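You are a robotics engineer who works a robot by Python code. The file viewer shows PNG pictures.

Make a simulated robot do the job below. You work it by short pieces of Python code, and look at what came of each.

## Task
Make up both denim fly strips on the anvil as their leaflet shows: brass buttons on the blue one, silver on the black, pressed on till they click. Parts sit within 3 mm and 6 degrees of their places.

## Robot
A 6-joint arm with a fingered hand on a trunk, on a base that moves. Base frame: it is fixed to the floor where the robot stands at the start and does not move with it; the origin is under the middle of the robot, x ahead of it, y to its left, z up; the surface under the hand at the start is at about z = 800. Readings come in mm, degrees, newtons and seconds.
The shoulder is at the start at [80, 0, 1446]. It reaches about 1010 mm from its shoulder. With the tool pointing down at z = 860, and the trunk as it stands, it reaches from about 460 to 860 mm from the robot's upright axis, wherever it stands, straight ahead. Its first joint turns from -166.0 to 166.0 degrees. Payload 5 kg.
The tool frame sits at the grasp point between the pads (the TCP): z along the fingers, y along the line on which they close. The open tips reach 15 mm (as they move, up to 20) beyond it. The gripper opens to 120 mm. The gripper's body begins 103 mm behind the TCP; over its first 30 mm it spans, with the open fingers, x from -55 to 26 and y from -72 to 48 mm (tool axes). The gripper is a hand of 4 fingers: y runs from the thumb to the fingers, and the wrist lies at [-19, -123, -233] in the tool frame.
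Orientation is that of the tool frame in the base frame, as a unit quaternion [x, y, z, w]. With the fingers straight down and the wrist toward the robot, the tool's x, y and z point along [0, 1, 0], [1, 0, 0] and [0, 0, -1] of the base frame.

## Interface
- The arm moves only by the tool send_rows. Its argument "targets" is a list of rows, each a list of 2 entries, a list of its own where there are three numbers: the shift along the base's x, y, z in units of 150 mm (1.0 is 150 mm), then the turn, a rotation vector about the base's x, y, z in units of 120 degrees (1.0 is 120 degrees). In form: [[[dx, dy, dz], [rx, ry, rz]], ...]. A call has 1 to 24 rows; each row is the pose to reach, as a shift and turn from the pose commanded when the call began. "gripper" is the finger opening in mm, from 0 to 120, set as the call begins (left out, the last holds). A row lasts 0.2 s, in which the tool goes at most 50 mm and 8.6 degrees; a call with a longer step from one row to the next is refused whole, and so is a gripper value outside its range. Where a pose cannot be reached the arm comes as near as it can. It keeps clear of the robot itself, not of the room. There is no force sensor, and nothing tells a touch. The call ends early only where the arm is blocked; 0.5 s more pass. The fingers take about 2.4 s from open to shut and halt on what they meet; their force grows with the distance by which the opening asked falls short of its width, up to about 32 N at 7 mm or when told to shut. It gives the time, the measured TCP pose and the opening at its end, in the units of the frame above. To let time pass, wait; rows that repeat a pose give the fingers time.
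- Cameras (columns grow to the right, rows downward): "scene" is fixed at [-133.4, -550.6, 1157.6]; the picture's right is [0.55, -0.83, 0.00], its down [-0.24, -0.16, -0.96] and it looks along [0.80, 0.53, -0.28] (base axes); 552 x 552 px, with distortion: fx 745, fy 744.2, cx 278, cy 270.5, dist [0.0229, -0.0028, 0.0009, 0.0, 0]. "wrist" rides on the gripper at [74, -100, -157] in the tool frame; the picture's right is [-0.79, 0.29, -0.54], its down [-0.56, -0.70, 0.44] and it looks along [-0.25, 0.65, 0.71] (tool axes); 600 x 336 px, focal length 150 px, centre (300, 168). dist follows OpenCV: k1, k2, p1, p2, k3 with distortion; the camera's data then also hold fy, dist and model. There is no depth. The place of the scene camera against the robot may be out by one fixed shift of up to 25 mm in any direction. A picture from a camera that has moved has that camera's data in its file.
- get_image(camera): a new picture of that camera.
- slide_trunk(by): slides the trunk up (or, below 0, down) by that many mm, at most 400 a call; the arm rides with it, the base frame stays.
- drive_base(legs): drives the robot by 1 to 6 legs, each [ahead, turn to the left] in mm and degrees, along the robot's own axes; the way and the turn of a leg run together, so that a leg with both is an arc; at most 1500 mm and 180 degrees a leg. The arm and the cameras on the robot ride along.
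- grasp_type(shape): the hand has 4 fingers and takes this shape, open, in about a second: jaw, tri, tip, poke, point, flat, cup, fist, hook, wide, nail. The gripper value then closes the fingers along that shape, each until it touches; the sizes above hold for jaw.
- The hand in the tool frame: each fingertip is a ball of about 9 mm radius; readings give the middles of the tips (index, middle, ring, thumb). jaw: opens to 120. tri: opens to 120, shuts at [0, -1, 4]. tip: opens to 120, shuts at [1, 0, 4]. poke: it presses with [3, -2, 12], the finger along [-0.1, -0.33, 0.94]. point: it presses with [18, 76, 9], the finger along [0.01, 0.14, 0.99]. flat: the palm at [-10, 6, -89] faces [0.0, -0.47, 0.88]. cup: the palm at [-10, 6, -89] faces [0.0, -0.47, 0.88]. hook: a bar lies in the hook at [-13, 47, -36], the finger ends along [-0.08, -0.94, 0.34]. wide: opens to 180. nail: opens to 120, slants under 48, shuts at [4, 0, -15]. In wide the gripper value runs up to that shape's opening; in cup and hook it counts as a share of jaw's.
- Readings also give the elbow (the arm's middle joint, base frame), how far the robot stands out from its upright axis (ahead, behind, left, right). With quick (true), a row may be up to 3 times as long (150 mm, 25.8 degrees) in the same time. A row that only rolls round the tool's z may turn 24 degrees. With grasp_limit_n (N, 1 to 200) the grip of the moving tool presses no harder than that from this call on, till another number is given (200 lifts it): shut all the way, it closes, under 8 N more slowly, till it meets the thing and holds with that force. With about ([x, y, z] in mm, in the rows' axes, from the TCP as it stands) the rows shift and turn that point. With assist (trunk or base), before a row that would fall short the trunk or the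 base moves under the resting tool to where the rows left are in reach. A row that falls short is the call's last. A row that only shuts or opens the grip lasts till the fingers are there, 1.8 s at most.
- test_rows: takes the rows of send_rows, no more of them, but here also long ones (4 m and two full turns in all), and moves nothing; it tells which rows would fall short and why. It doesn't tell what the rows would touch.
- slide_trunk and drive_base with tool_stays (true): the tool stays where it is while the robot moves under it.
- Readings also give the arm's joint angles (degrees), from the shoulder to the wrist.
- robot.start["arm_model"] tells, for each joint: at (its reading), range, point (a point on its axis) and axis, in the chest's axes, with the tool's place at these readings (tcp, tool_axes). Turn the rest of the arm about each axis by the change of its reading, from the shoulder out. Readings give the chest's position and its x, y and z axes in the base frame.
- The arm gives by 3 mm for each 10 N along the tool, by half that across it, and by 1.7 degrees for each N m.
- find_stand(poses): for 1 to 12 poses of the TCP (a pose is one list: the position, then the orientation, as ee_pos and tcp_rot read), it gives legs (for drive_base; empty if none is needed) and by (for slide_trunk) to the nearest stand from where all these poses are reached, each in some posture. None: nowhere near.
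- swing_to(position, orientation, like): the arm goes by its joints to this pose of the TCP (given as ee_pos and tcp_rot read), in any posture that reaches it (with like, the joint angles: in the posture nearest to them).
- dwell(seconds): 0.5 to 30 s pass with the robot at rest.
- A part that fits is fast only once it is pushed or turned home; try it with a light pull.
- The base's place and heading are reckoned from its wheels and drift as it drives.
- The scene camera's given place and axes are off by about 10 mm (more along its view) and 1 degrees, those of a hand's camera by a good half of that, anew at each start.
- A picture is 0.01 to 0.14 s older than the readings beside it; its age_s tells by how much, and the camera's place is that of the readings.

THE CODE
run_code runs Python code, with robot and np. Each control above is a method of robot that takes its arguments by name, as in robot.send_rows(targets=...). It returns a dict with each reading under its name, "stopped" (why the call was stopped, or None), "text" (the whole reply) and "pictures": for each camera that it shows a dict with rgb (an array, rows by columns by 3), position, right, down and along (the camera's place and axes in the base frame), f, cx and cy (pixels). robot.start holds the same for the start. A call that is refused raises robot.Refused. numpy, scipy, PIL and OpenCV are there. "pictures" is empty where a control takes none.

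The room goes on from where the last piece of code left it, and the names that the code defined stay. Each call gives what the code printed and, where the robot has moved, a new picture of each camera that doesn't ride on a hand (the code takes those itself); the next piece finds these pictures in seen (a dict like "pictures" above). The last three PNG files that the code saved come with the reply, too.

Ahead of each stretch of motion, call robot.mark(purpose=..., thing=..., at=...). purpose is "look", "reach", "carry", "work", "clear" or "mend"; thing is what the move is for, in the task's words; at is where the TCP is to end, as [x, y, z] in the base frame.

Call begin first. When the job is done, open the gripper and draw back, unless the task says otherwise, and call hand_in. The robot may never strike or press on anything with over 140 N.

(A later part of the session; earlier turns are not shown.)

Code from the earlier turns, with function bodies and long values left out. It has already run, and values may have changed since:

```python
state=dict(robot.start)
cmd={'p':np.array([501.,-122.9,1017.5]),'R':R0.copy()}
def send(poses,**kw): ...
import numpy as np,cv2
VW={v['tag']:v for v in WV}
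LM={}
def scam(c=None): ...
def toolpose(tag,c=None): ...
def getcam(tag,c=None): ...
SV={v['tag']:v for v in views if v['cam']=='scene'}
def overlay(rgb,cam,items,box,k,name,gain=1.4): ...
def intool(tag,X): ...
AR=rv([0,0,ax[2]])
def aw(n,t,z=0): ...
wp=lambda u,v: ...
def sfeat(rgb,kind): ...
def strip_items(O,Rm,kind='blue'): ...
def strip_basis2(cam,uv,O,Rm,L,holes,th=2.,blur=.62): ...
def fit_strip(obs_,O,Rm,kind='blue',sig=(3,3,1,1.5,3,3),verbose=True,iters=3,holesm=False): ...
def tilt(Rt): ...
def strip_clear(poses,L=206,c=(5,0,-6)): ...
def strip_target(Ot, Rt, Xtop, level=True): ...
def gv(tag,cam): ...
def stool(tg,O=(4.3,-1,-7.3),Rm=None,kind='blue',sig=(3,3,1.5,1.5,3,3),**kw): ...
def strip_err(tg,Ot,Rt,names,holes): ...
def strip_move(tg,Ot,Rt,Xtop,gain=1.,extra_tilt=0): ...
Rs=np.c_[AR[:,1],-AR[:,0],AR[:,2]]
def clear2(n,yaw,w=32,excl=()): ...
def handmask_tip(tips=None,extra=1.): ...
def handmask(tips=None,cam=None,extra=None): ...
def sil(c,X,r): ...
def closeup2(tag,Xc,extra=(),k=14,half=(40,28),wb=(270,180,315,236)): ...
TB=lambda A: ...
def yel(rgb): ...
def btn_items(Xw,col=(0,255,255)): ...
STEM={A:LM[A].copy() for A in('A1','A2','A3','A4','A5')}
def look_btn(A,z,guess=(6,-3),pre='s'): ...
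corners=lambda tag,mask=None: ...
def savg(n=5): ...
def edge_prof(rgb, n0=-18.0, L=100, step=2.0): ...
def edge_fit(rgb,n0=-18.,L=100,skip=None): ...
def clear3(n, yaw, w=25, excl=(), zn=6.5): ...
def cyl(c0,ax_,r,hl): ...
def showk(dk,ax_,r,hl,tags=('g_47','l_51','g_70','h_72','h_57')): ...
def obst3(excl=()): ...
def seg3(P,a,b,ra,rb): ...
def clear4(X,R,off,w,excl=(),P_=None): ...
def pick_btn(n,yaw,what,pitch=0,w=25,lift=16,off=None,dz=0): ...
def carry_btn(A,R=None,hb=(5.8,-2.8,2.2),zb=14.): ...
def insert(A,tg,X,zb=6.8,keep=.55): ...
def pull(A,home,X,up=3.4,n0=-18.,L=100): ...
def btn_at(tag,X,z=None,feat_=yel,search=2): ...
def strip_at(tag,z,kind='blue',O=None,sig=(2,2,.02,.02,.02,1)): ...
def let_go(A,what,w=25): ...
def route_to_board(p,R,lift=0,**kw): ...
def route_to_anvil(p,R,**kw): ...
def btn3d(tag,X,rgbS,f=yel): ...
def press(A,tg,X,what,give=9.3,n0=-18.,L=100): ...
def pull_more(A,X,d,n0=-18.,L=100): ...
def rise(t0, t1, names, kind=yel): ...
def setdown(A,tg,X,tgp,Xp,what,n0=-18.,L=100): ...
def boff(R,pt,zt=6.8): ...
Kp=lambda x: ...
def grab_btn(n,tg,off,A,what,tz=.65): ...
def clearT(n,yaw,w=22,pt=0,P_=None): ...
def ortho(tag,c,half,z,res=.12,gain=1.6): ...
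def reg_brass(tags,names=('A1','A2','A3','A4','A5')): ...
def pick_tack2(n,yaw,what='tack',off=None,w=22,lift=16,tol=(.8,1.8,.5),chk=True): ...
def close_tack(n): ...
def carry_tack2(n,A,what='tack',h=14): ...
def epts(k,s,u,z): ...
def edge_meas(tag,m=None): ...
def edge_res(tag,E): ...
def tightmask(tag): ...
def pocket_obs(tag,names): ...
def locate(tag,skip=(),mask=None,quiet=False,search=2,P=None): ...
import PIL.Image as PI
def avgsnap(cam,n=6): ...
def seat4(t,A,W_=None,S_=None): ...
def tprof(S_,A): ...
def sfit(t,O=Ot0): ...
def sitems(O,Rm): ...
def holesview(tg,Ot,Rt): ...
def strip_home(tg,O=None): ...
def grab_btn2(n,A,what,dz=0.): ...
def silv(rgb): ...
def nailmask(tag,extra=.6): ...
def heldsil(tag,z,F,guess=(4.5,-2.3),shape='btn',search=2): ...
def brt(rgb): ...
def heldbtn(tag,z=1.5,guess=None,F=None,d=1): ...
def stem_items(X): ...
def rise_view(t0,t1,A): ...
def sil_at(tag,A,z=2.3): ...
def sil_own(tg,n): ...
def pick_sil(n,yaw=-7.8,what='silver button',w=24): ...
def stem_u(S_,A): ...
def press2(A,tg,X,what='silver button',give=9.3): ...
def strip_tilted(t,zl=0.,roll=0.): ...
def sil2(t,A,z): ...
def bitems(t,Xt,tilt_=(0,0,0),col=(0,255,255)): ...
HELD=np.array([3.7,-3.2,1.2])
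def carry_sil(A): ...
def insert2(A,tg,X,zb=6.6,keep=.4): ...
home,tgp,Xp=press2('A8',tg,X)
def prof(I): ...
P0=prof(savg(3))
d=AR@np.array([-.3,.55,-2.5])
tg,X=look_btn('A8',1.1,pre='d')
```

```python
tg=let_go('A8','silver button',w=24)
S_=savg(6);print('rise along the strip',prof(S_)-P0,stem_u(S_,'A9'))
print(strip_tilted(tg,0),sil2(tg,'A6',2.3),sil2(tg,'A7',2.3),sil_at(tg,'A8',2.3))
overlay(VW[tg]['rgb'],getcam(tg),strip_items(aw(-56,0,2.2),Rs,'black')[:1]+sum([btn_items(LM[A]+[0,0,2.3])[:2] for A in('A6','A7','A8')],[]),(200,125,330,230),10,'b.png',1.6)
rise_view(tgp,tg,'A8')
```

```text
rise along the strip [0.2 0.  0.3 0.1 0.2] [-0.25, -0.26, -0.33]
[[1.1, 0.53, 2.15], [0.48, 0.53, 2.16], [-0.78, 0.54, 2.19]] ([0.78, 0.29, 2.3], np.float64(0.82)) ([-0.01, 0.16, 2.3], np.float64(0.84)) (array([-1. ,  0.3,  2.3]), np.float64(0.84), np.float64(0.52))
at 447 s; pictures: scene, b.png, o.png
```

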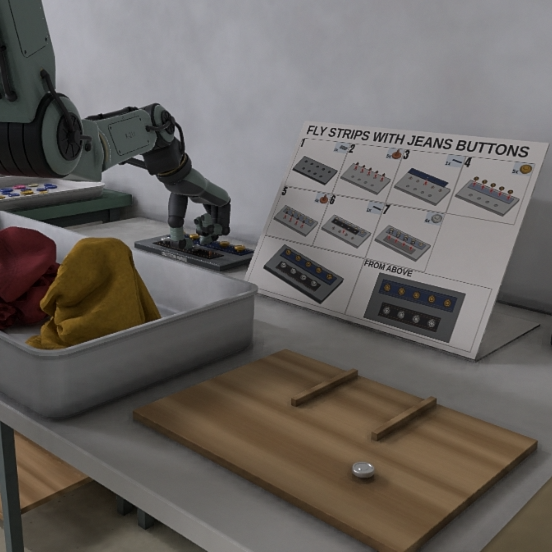

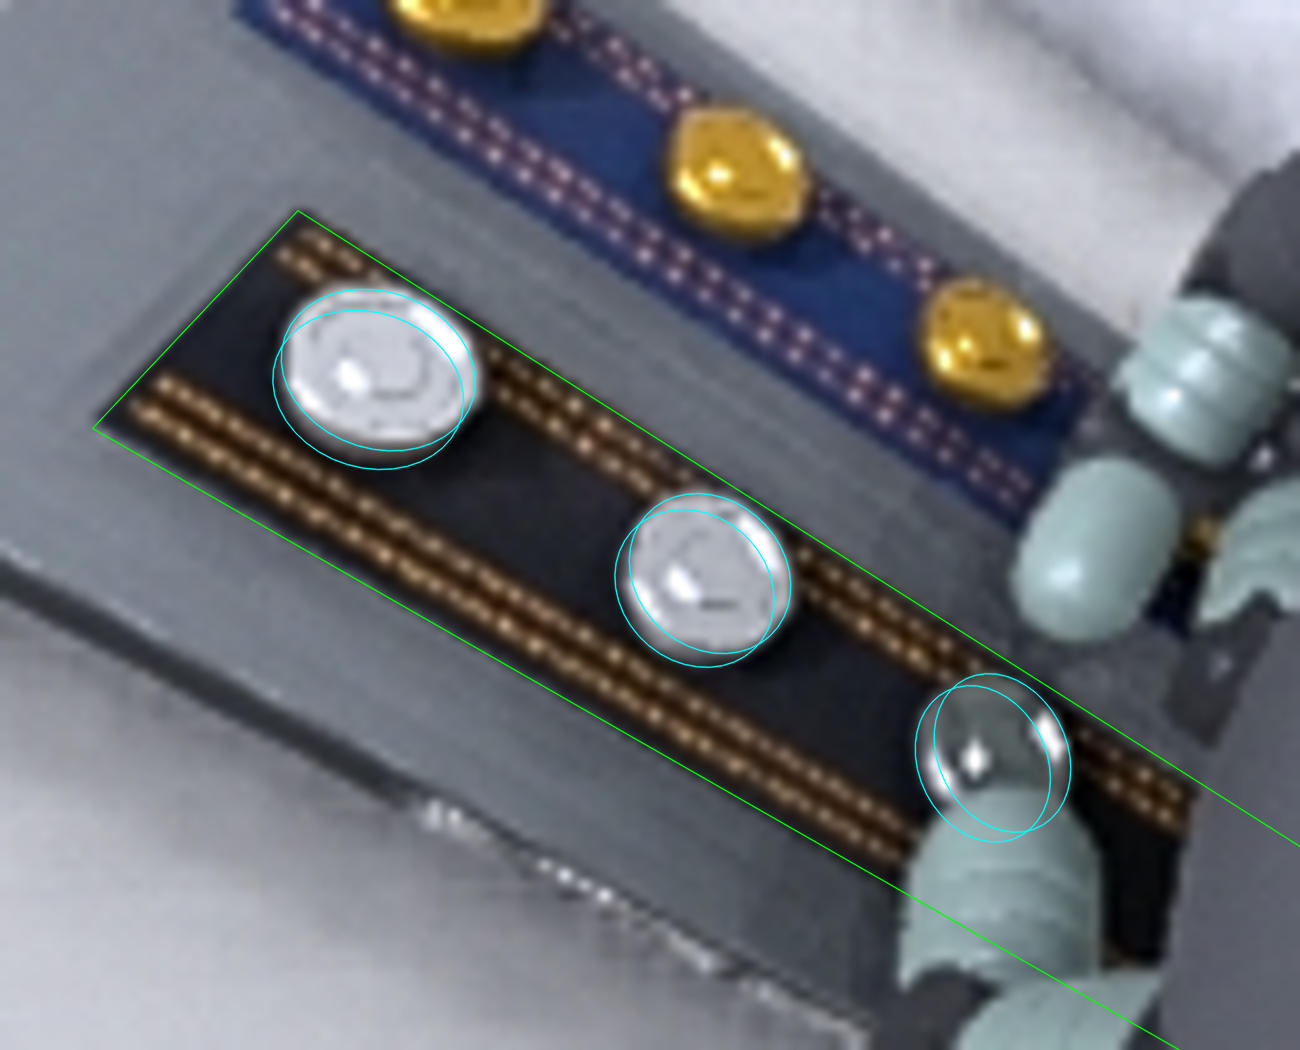

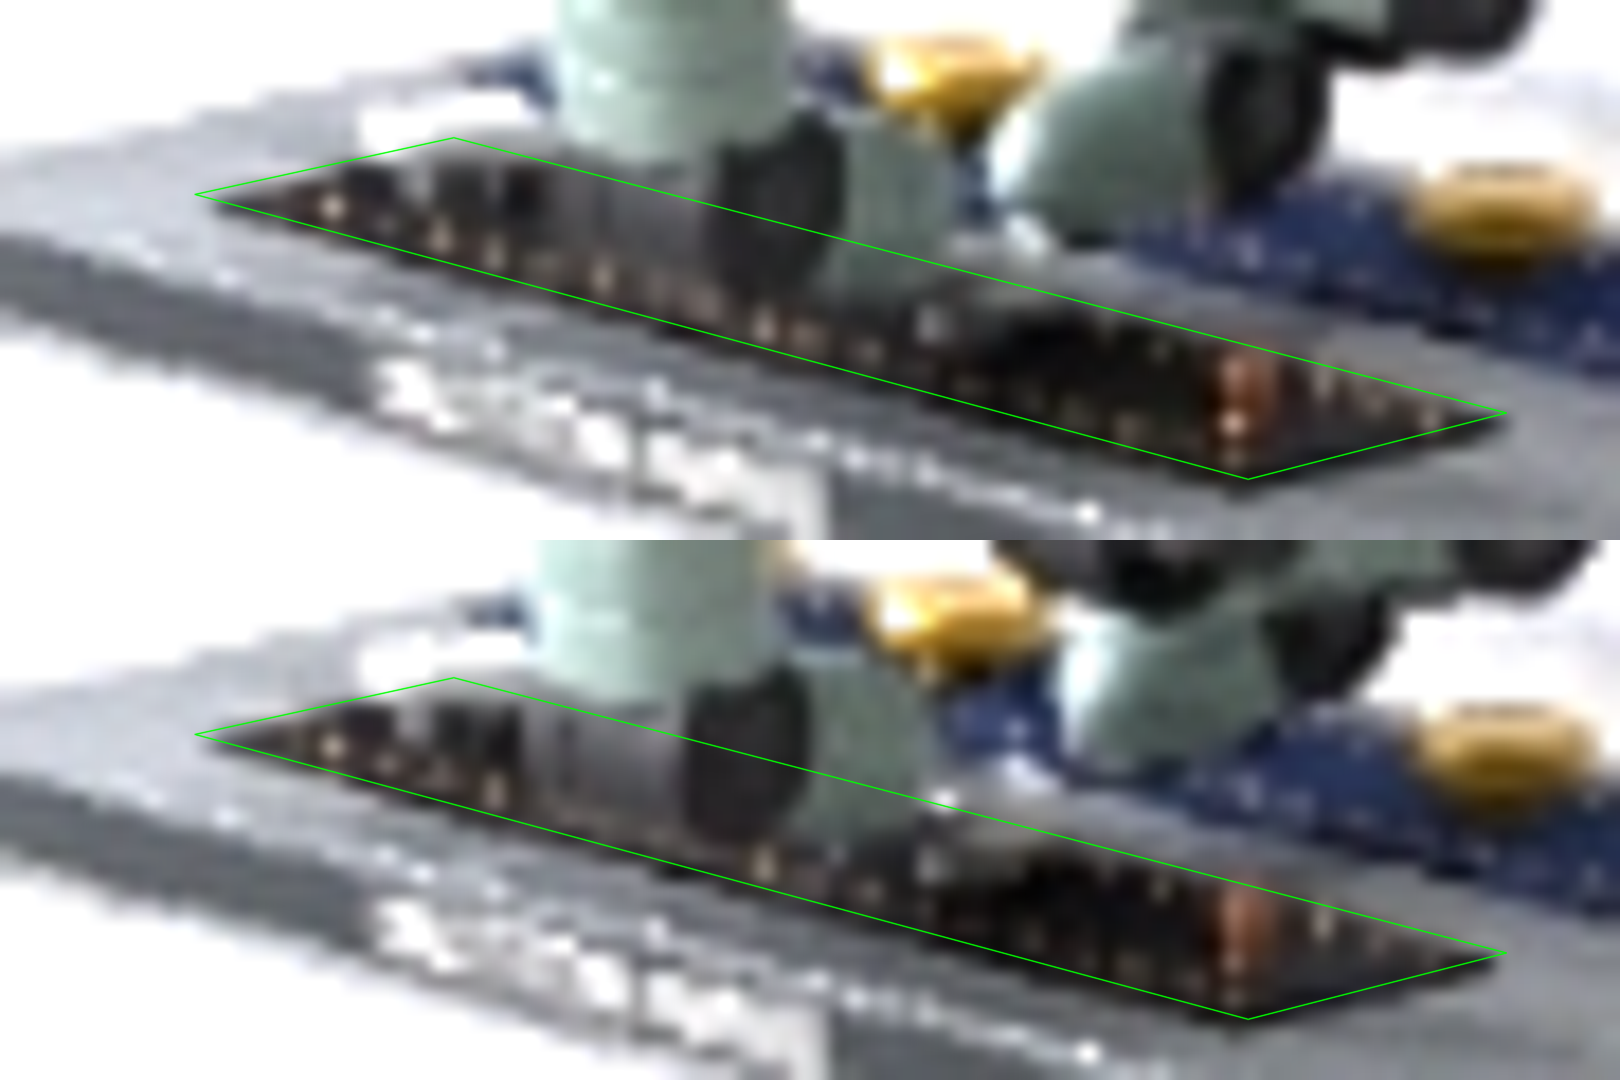

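```python
S_=savg(10);u,v=scam().proj(LM['A6']+[0,0,8]).astype(int);ims=[]
for lab,I in(('o_181',SV['o_181']['rgb']),('s_183',SV['s_183']['rgb']),('g_184',SV['g_184']['rgb']),('h_186',SV['h_186']['rgb']),('h_202',SV['h_202']['rgb']),('now',S_)):
    a=overlay(I,scam(),btn_items(LM['A6']+[0,0,2.3]),(u-12,v-9,u+13,v+9),22,None,1.3);cv2.putText(a,lab,(5,25),0,.8,(255,0,0),2);ims.append(a)
PI.fromarray(np.vstack([np.hstack(ims[:3]),np.hstack(ims[3:])])).save('o.png')
for t in('h_186','s_187','s_189','p_190','q_191','d_192','d_193','d_196','o_197','h_202','s_203','p_204','q_205','d_206',tg):
    print(t,sil2(t,'A6',2.3),sil2(t,'A7',2.3) if int(t.split('_')[1])>200 else '')
```

```text
h_186 ([-1.2, -0.42, 2.3], np.float64(0.84)) 
s_187 ([-1.23, -0.52, 2.3], np.float64(0.86)) 
s_189 ([-0.91, -0.67, 2.3], np.float64(0.85)) 
p_190 ([-1.07, -0.6, 2.3], np.float64(0.84)) 
q_191 ([3.1, -0.65, 2.3], np.float64(0.74)) 
d_192 ([1.12, 0.33, 2.3], np.float64(0.79)) 
d_193 ([0.52, 0.55, 2.3], np.float64(0.83)) 
d_196 ([0.79, -0.37, 2.3], np.float64(0.82)) 
o_197 ([0.42, -0.23, 2.3], np.float64(0.81)) 
h_202 ([0.72, -0.33, 2.3], np.float64(0.84)) ([-0.66, -0.64, 2.3], np.float64(0.87))
s_203 ([0.72, -0.42, 2.3], np.float64(0.82)) ([-0.8, -0.69, 2.3], np.float64(0.86))
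p_204 ([0.69, -0.28, 2.3], np.float64(0.8)) ([-0.88, -0.68, 2.3], np.float64(0.84))
q_205 ([0.69, -0.11, 2.3], np.float64(0.82)) ([-0.23, -0.53, 2.3], np.float64(0.84))
d_206 ([0.73, 0.27, 2.3], np.float64(0.83)) ([0.01, 0.13, 2.3], np.float64(0.85))
o_207 ([0.78, 0.29, 2.3], np.float64(0.82)) ([-0.01, 0.16, 2.3], np.float64(0.84))
at 447 s; pictures: o.png
```

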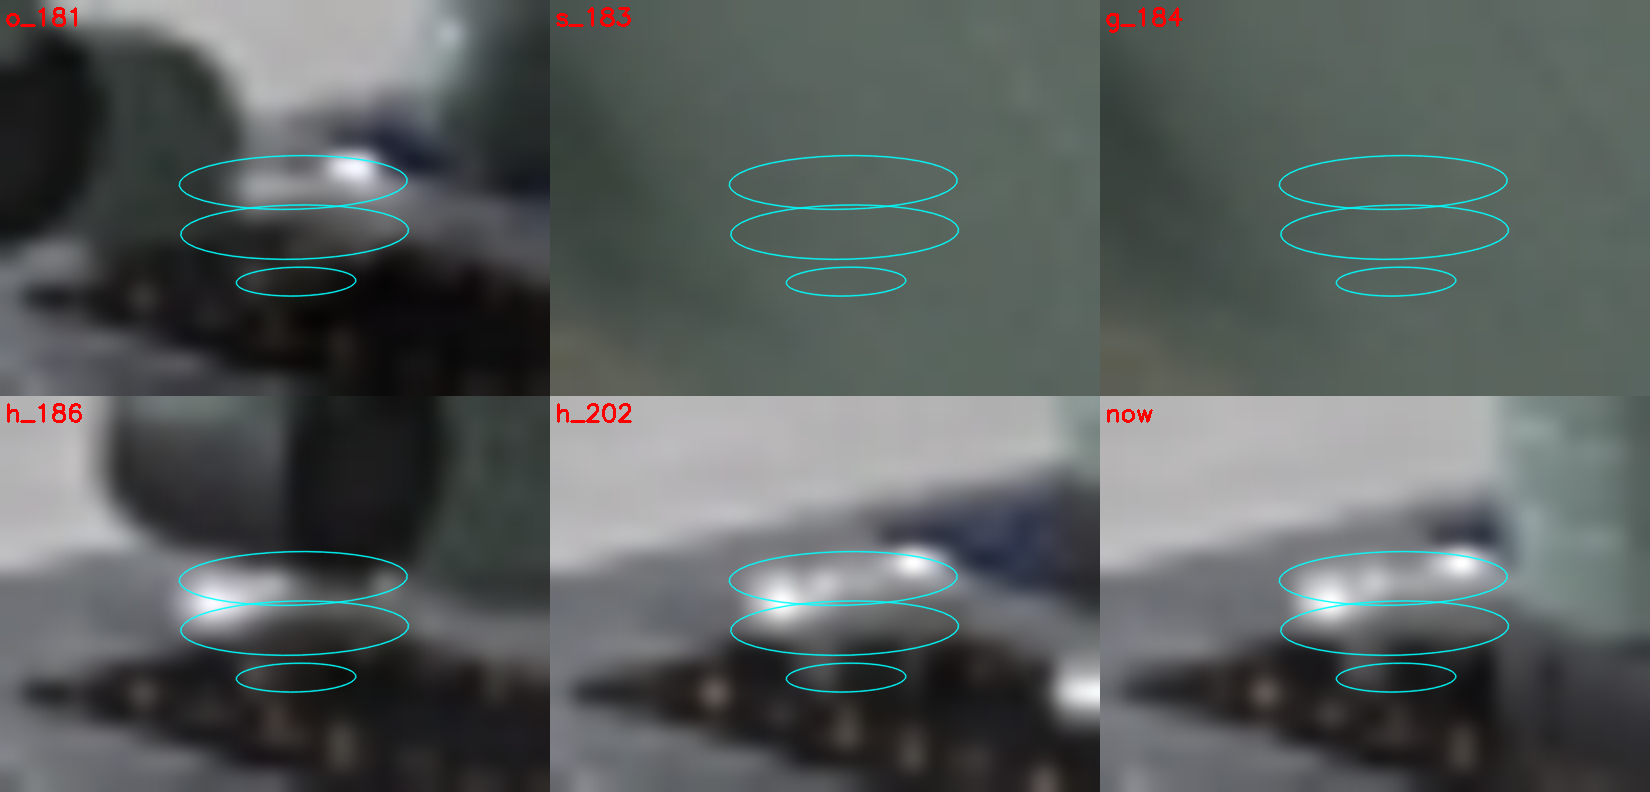

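```python
tg,Y,off=pick_sil('V1')
Wv=avgsnap('wrist',3);S_=savg(4);t=tg;it=bitems(t,intool(t,Y));p,R=toolpose(t);u,v=scam().proj(Y+[0,0,8]).astype(int)
it2=it+[(p+R@np.array(state['fingertips'][0]),(0,255,0))]
PI.fromarray(np.hstack([overlay(S_,scam(),it2,(u-22,v-25,u+34,v+15),15,None,1.7),overlay(Wv,getcam(t),it[:2],(280,176,320,216),15,None,2.)])).save('b.png')
```

```text
V1 scene offset px [-0.08, 0.16]
22 rows; joint 2 min -13.5
V1h_208 n 0 rms -1.00 p [ 400.32 -285.93  824.85] err [-1.51  0.09  0.3 ] w 25.1 tips [4.2, 21.7, -15.2] [3.5, -21.6, -17.0]
[] [400.0, -286.2, 824.3]
  own fit [0.04, -0.68, 0.0] 0.99 0.59
in tool [ 3.6  0.1 14.6]
s_209 n 0 rms -1.00 p [ 402.38 -286.72  811.92] err [-0.68  0.22  1.16] w 25.1 tips [4.2, 21.7, -15.2] [3.5, -21.6, -17.0]
   off by [-0.04, -0.52, 0.86]
  own fit [-0.06, -1.03, 0.0] 0.94 0.61
in tool [ 3.7 -2.1  1.7] [] [402.6, -286.5, 811.4]
at 453 s; pictures: scene, c_s_209.png, b.png
```

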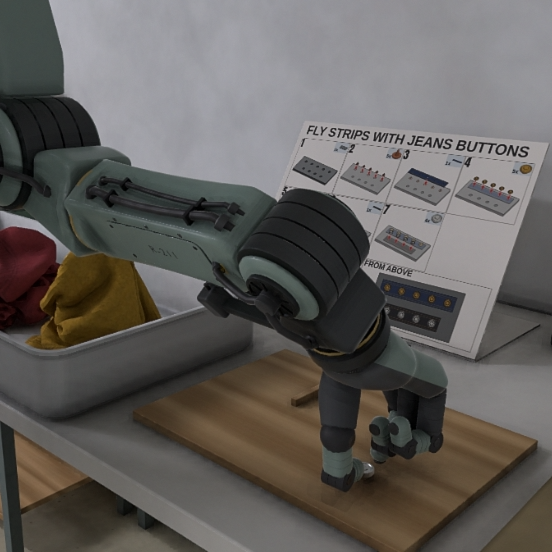

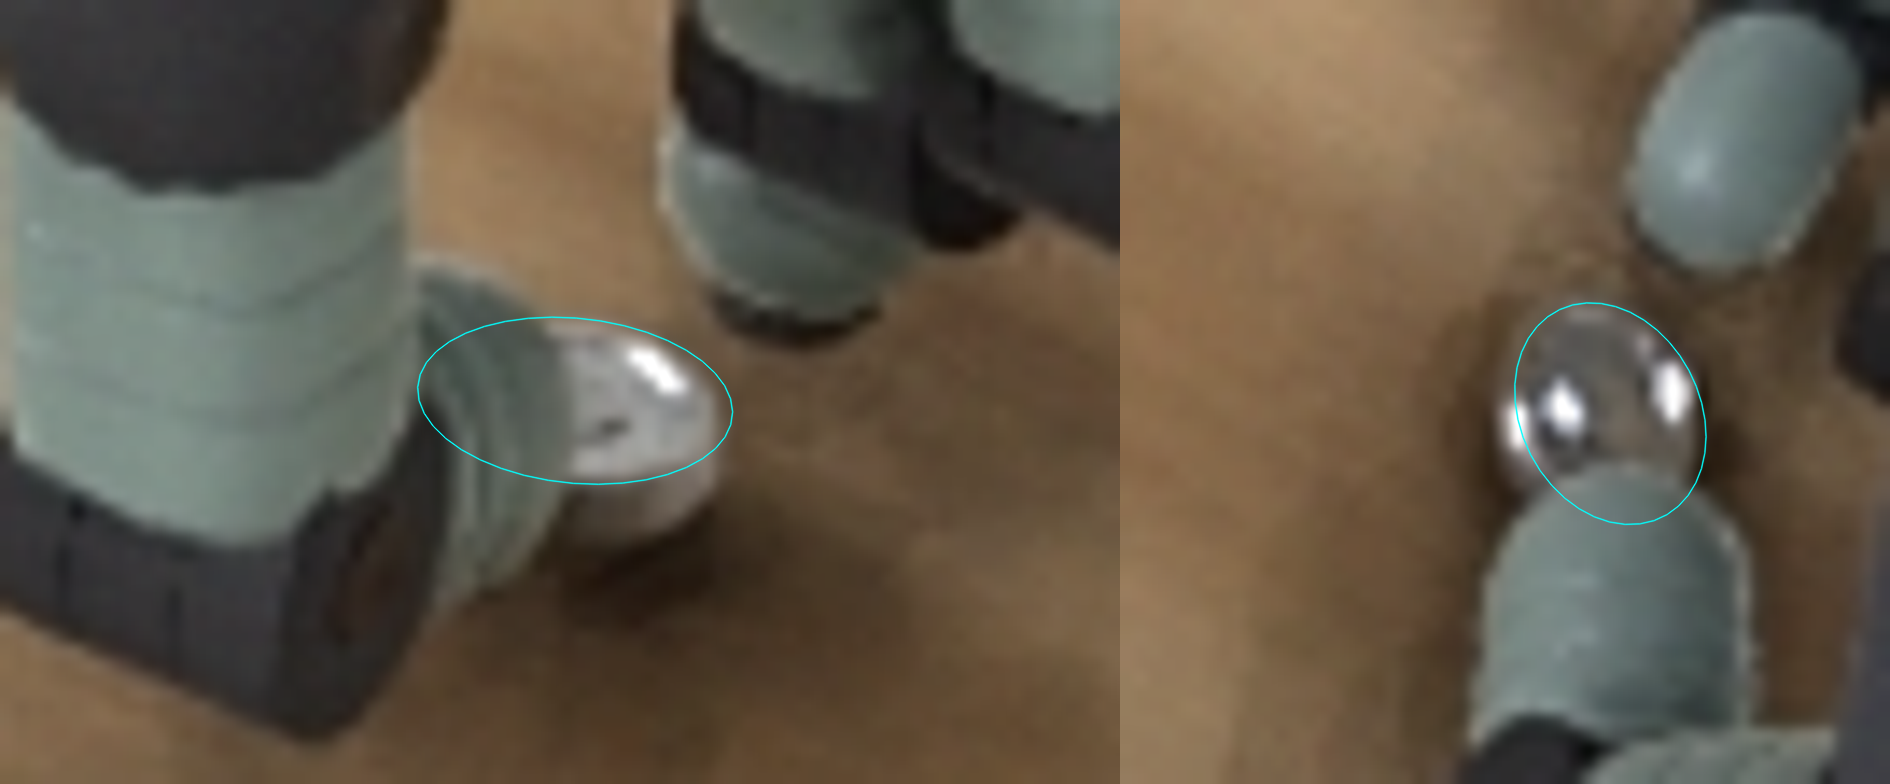

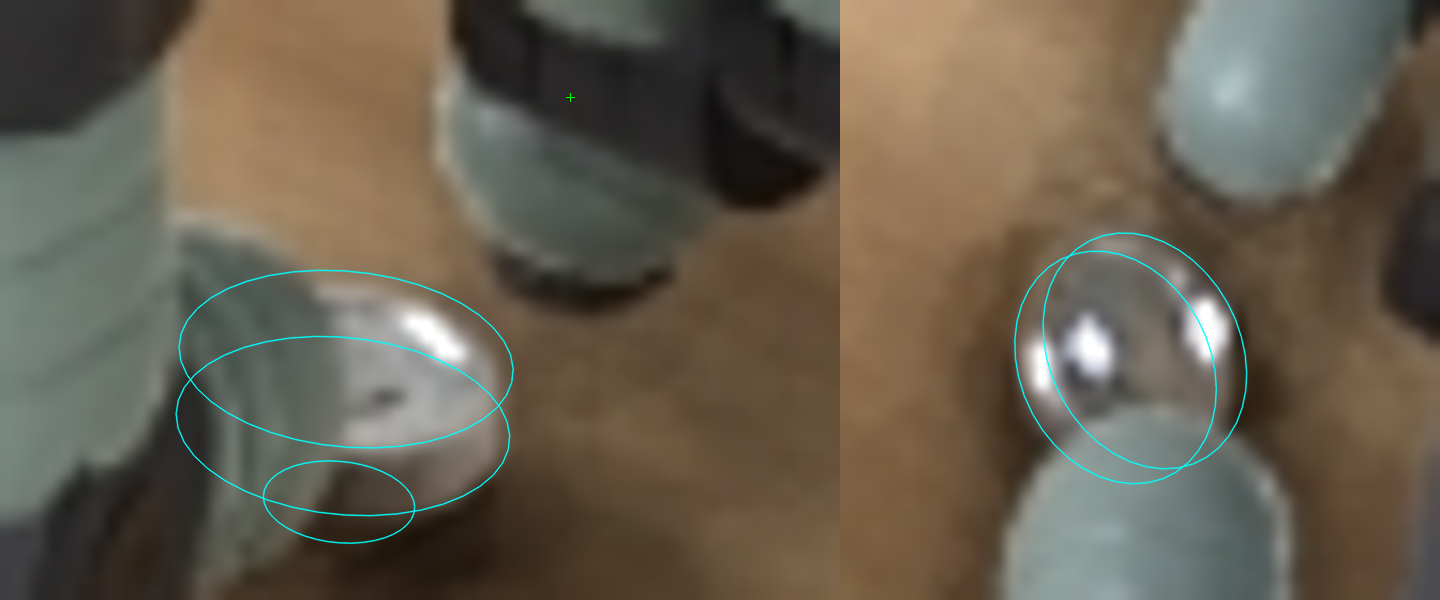

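```python
LM['V1']=Y.copy()
HB,tg=grab_btn2('V1','A9','silver button',dz=-.7)
Wv=avgsnap('wrist',5);S_=savg(5);Xh,q,vis=heldsil(tg,1.1,silv(Wv));print(Xh,q,vis)
it=bitems(tg,Xh);p,R=toolpose(tg);u,v=scam().proj(p+R@(Xh+[0,0,-6])).astype(int)
PI.fromarray(np.hstack([overlay(S_,scam(),it,(u-20,v-15,u+20,v+15),15,None,1.7),overlay(S_,scam(),[],(u-20,v-15,u+20,v+15),15,None,1.7),overlay(Wv,getcam(tg),it[:2],(284,184,314,214),15,None,2.)])).save('b.png')
```

```text
g_210 n 0 rms -1.00 p [ 402.48 -286.69  810.5 ] err [-0.58  0.25  0.44] w 12.6 tips [3.6, 14.6, -14.8] [2.8, -18.2, -16.2]
button in tool [3.65, -2.15, 0.24] [403.0, -287.1, 810.0]
l_211 n 0 rms -1.00 p [ 401.73 -286.19  830.76] err [-1.32  0.75 -0.3 ] w 12.0 tips [3.6, 14.6, -14.8] [2.9, -19.1, -16.2]
[ 3.6 -1.9  1.1] 0.98 0.51
at 456 s; pictures: scene, c_g_210.png, c_l_211.png, b.png
```

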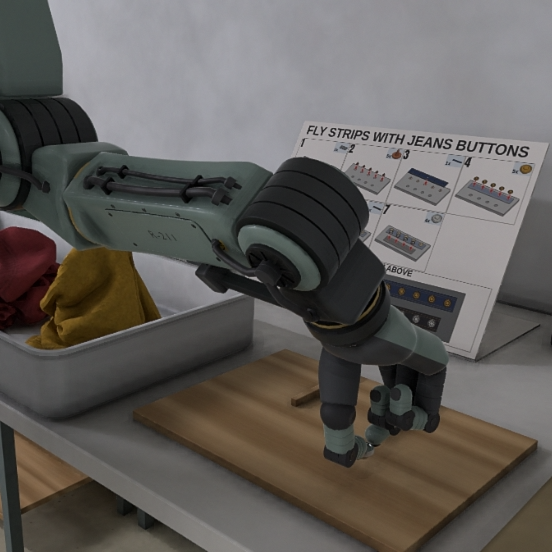

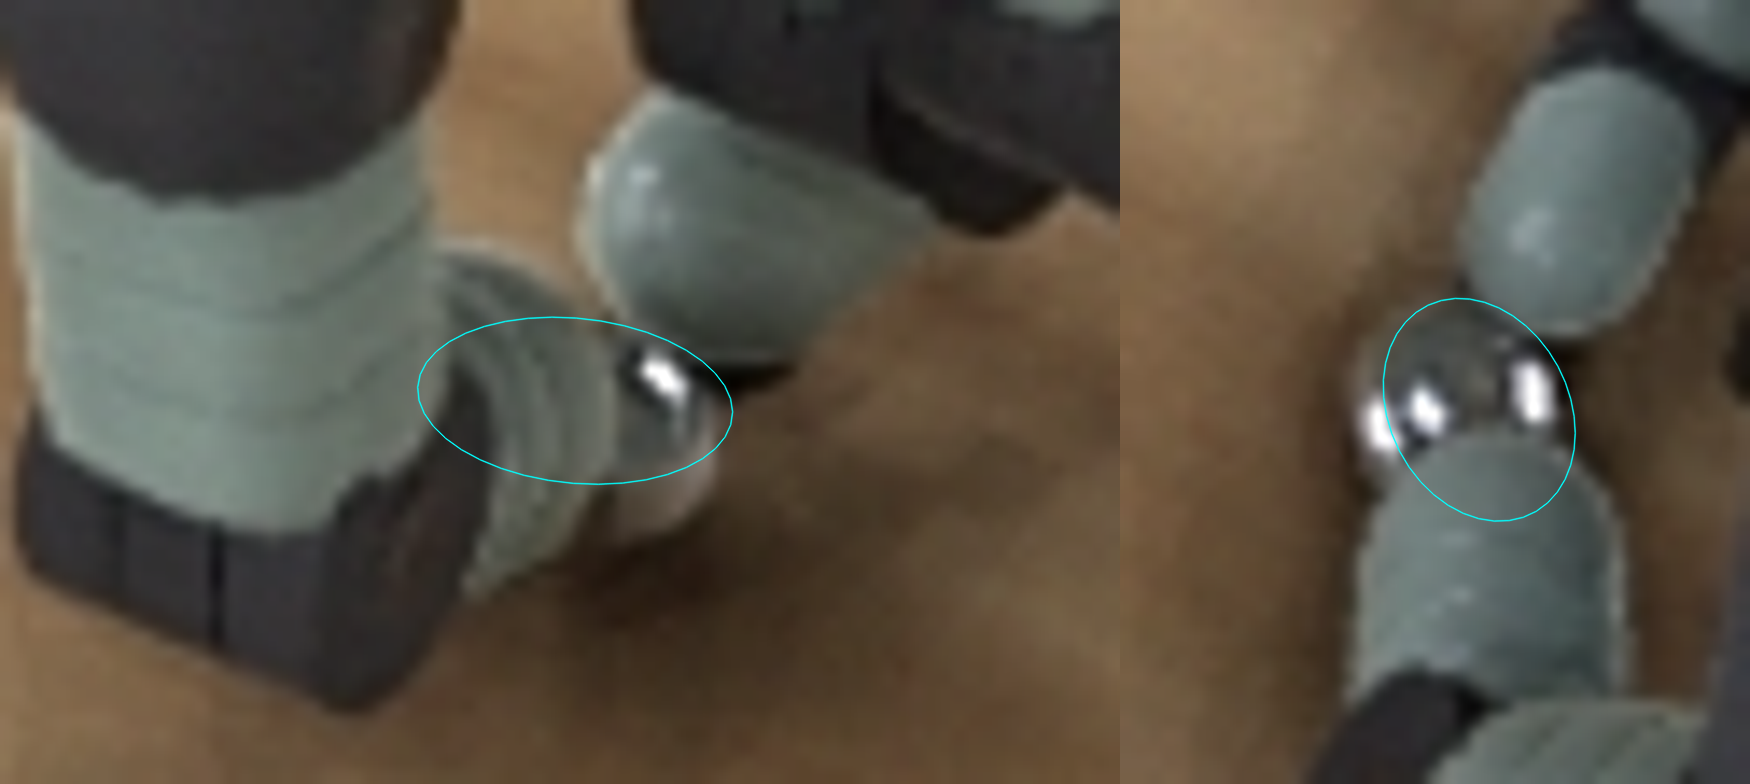

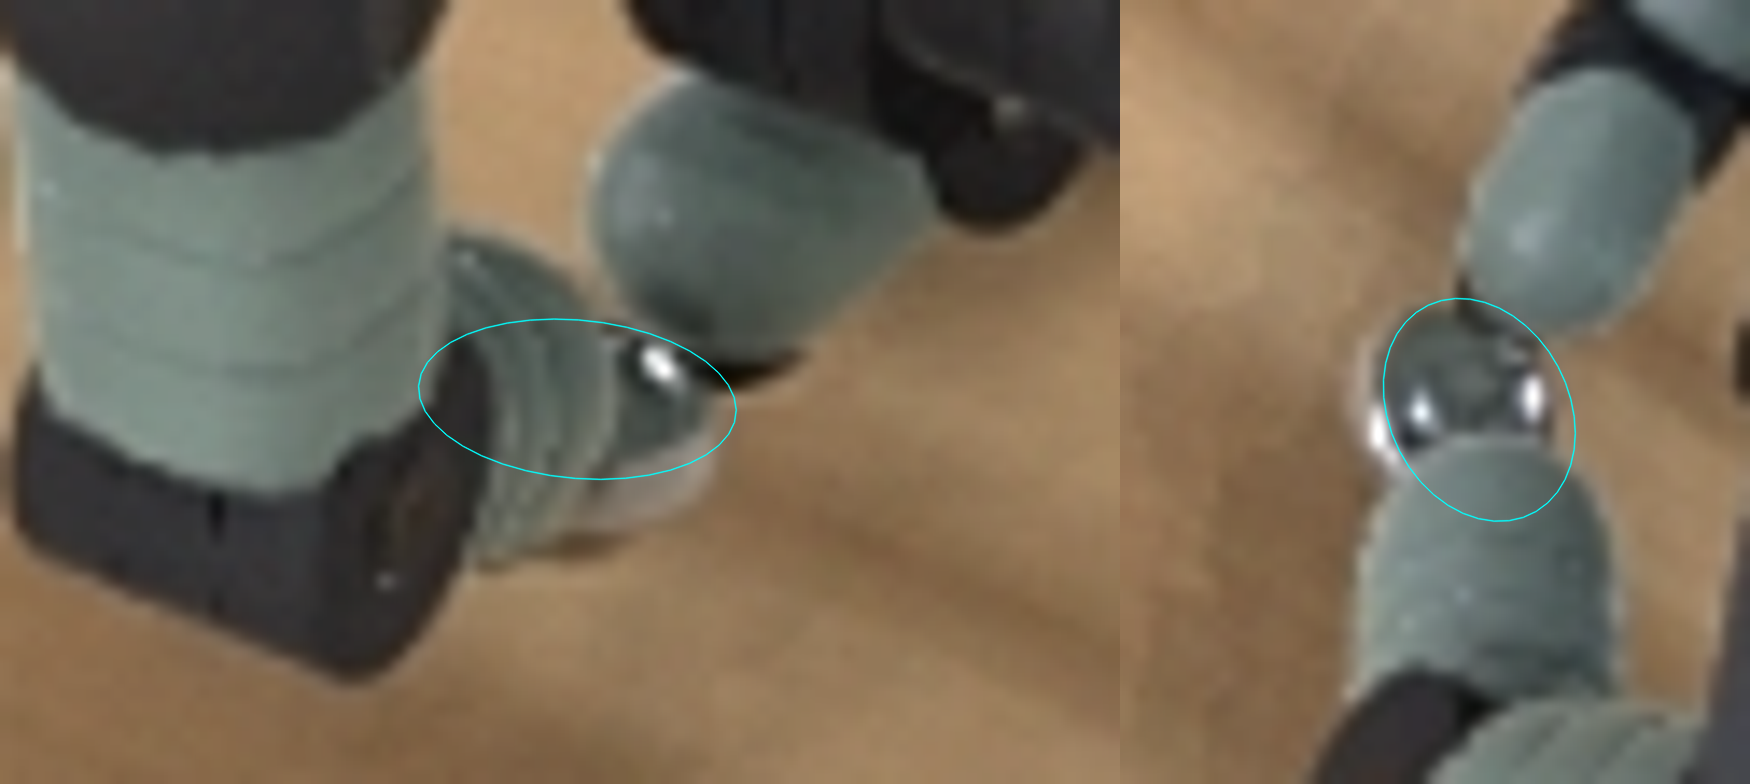

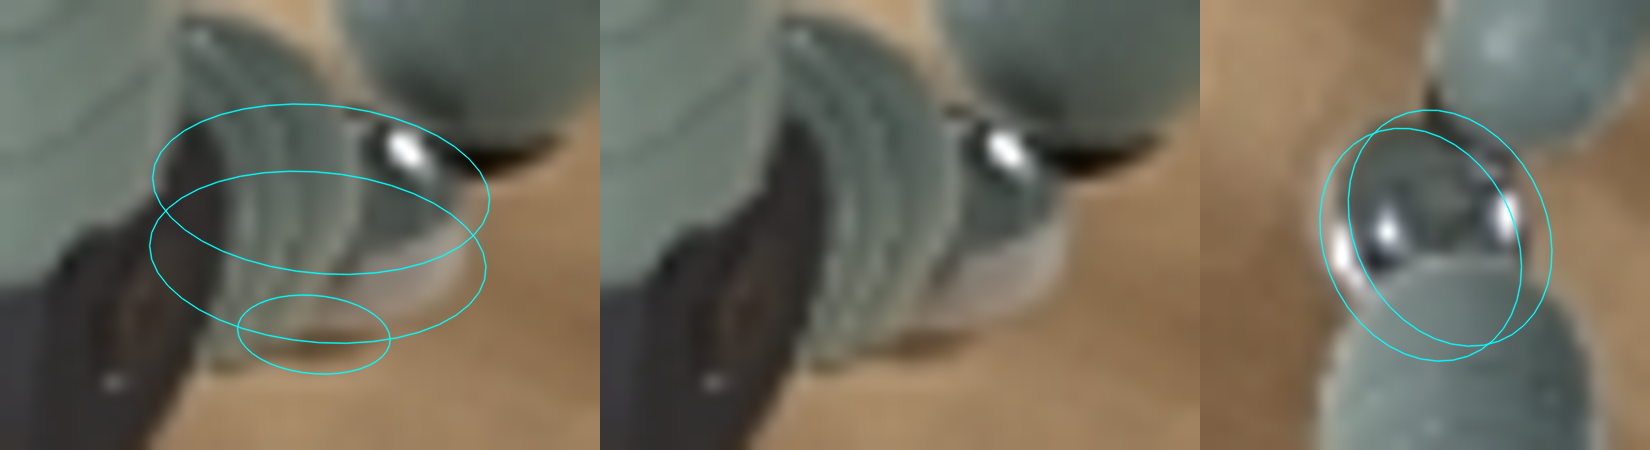

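```python
HELD=np.array([4.5,-2.45,.9])
STEM['A9']=LM['A9']+AR@[-.4,.2,0]
tg,X=carry_sil('A9')
Wv=avgsnap('wrist',6);S_=savg(8);print(stem_u(S_,'A9'),prof(S_)-P0,heldsil(tg,1.4,brt(Wv),guess=HELD[:2]))
ims=[]
for t,A,W_ in(('h_202','A8',None),(tg,'A9',Wv)):
    c=getcam(t);u,v=c.proj(LM[A]+[0,0,5]).astype(int)
    ims.append(overlay(VW[t]['rgb'] if W_ is None else W_,c,stem_items(LM[A]),(u-7,v-7,u+8,v+8),40,None,2.3))
PI.fromarray(np.hstack(ims)).save('b.png')
print(strip_tilted(tg,0),[sil2(tg,A,2.3) for A in('A6','A7','A8')])
```

```text
h_212 n 4 rms 0.04 p [893.09 274.63 828.96] err [-0.34  1.31 -0.82] w 11.9 tips [3.6, 14.6, -14.8] [3.2, -18.3, -16.7]
  bright fit [4.89, -3.32, 0.9] 0.83 0.45
held [4.5, -2.45, 0.9] 0.83 0.45 vs stem [-2.16, -12.11, 13.26]
[-0.4, -0.49, -0.68] [ 0.2  0.1  0.1 -0.   0. ] (array([ 5. , -2. ,  1.4]), 0.84, 0.51)
[[1.16, -0.87, 2.22], [0.57, -0.87, 2.2], [-0.6, -0.86, 2.16]] [([1.07, 0.35, 2.3], np.float64(0.82)), ([0.13, 0.33, 2.3], np.float64(0.86)), ([-0.23, 0.48, 2.3], np.float64(0.85))]
at 460 s; pictures: scene, c_h_212.png, b.png
```

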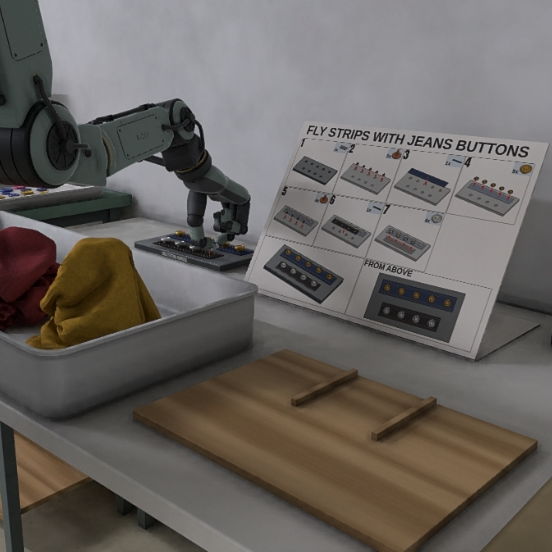

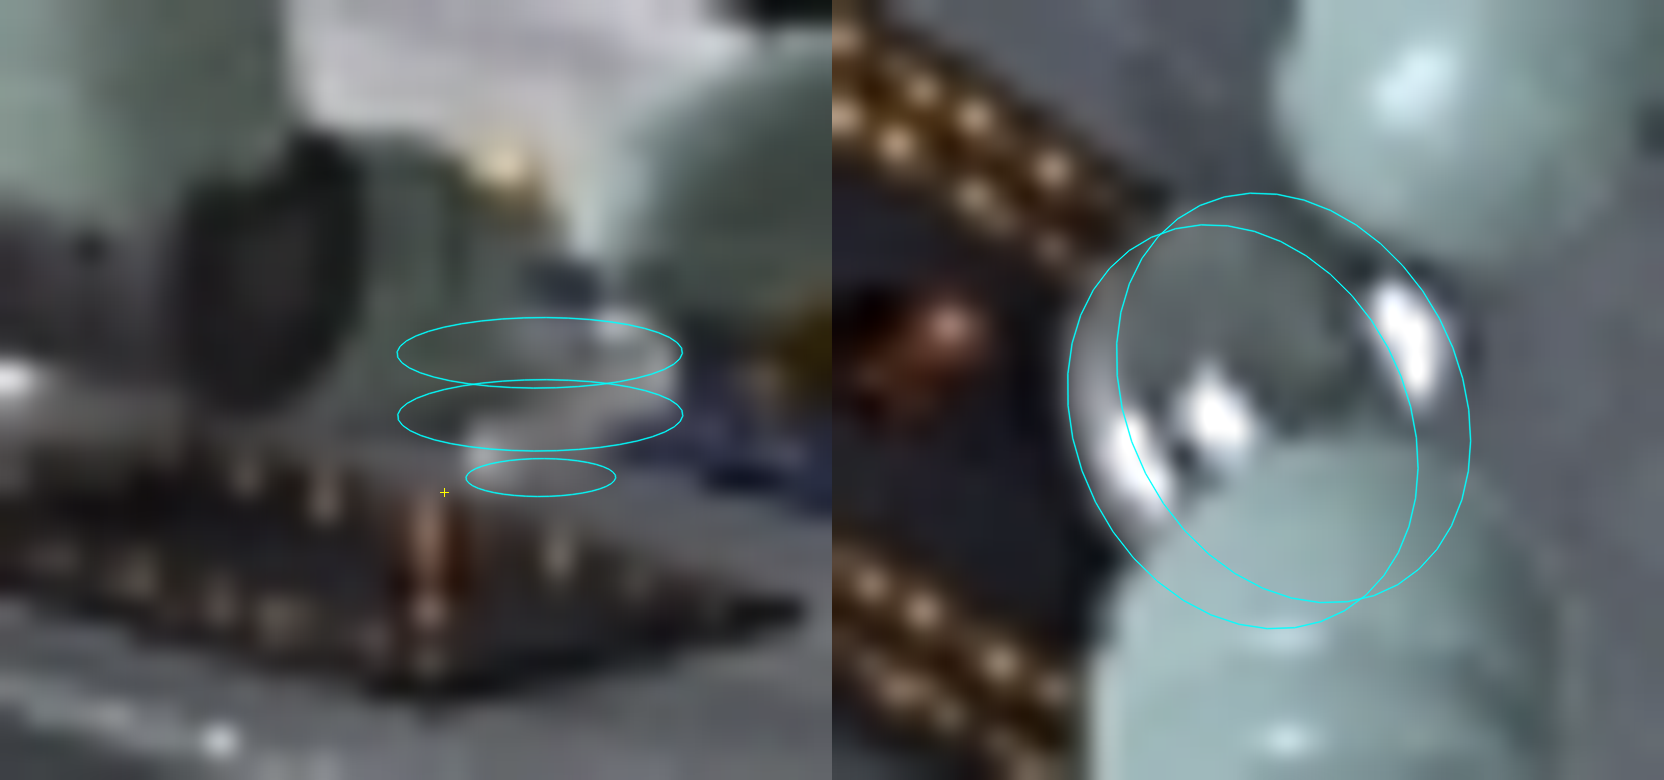

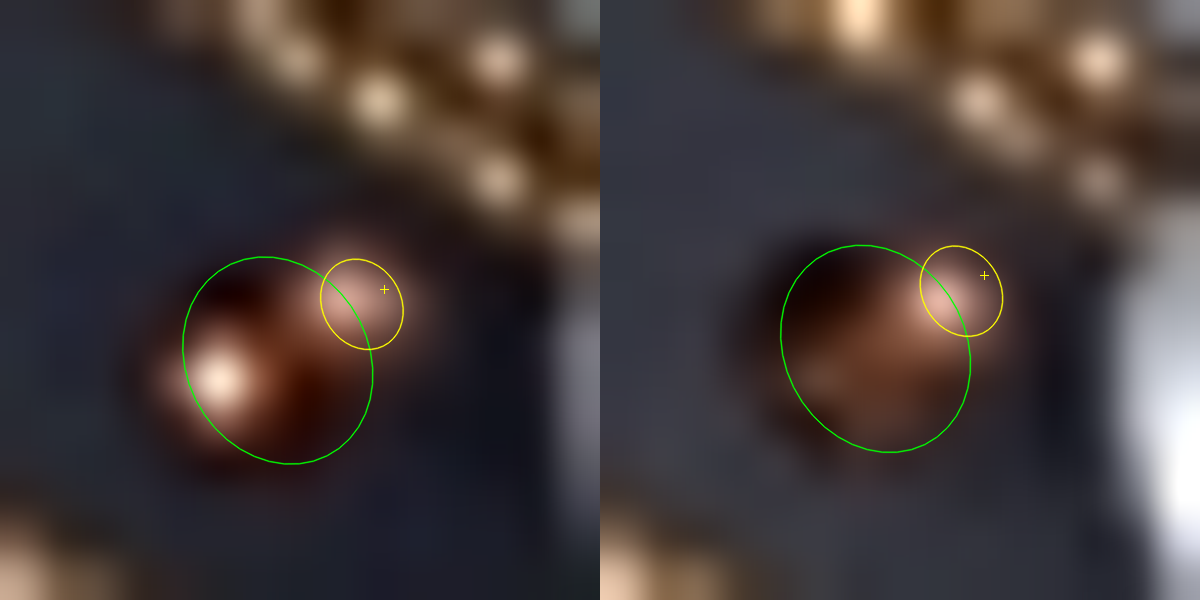

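```python
import inspect
STEM['A9']=LM['A9']+AR@np.array([-.65,.35,0])
robot.mark(purpose='carry',thing='silver button',at=(STEM['A9']+[0,0,7]).tolist())
tg,X=insert2('A9',tg,X)
print(tg,X,VW[tg]['err'],state['ee_pos'])
```

```text
step [3.41, 12.4, -7.7]
s_213 n 4 rms 0.06 p [896.4  285.25 822.27] err [-0.44 -0.48  0.19] w 11.9 tips [3.6, 14.6, -14.8] [3.2, -18.3, -16.7]
  bright fit [4.62, -2.43, 0.9] 0.88 0.48
held [4.5, -2.45, 0.9] 0.88 0.48 vs stem [-0.07, -1.29, 6.58]
s_213 [ 4.5 -2.5  0.9] [-0.4 -0.5  0.2] [896.1, 286.2, 822.2]
at 462 s; pictures: scene, c_s_213.png
```

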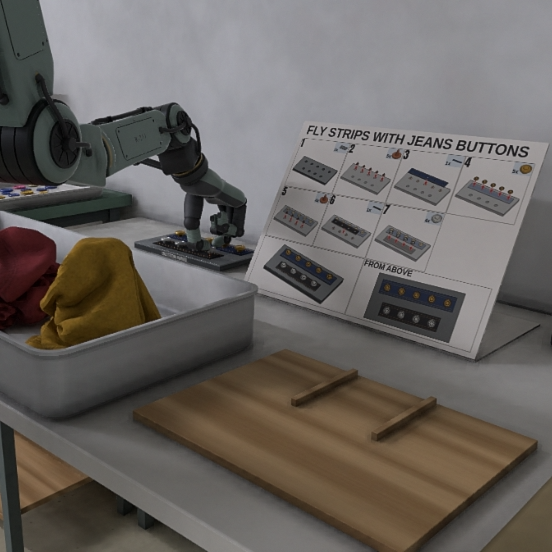

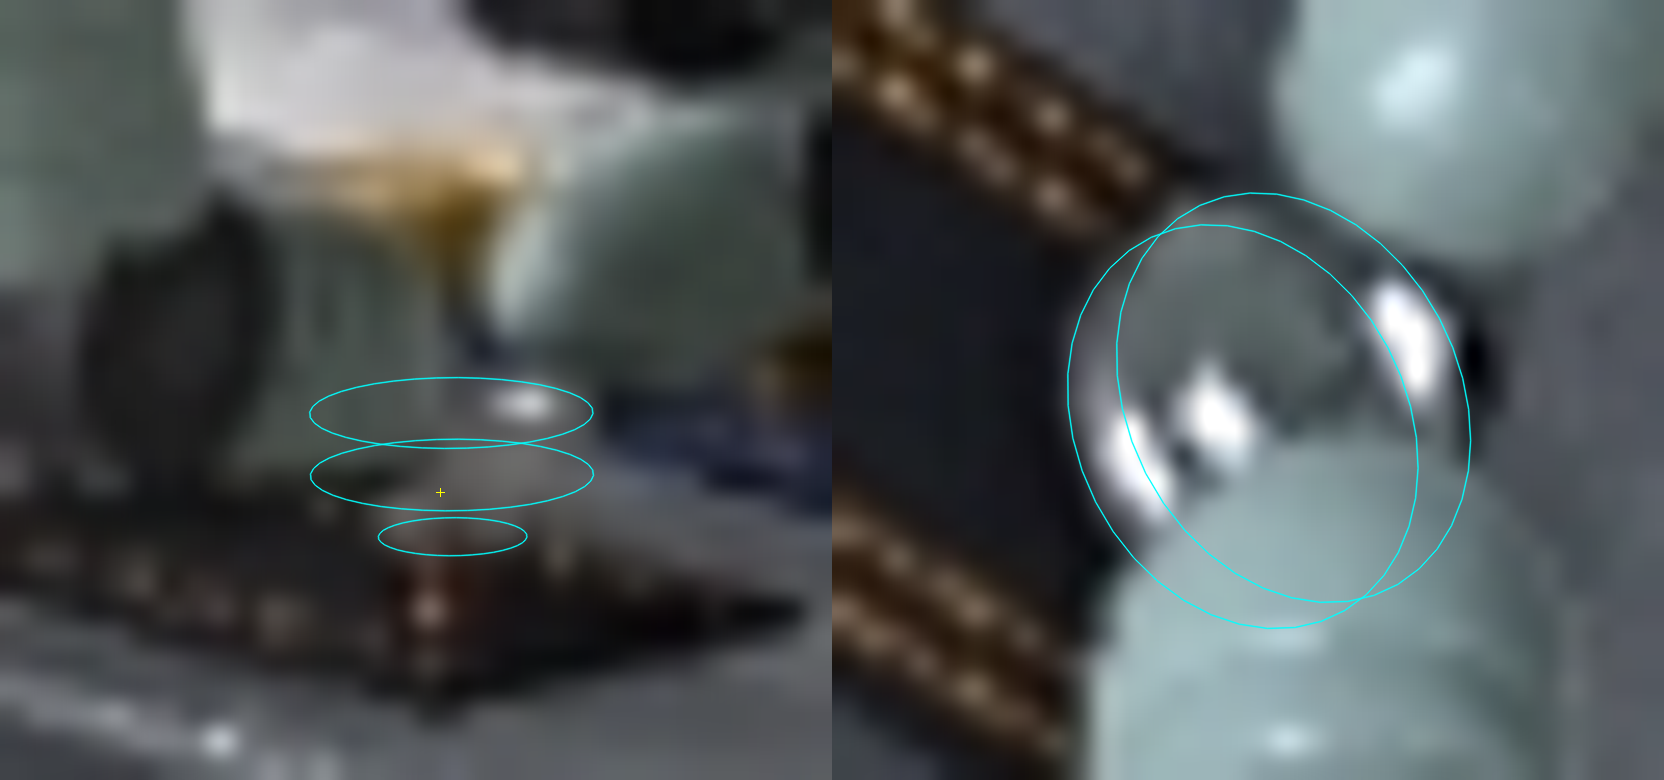

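```python
home,tgp,Xp=press2('A9',tg,X)
print(home,VW[tgp]['err'])
```

```text
p_214 n 4 rms 0.06 p [897.66 286.61 817.27] err [ 1.62  0.03 10.17] w 12.0 tips [5.1, 13.0, -15.3] [1.8, -17.5, -17.3]
  bright fit [4.52, -2.68, 0.6] 0.88 0.46
held [4.5, -2.45, 0.6] 0.88 0.46 vs stem [1.0, 0.23, 1.89]
force about 33 N edge [ 0.9  0.1 -0.6] [897.7, 286.6, 816.4]
[896.9 286.2 817.4] [ 1.6  0.  10.2]
at 463 s; pictures: scene, c_p_214.png
```

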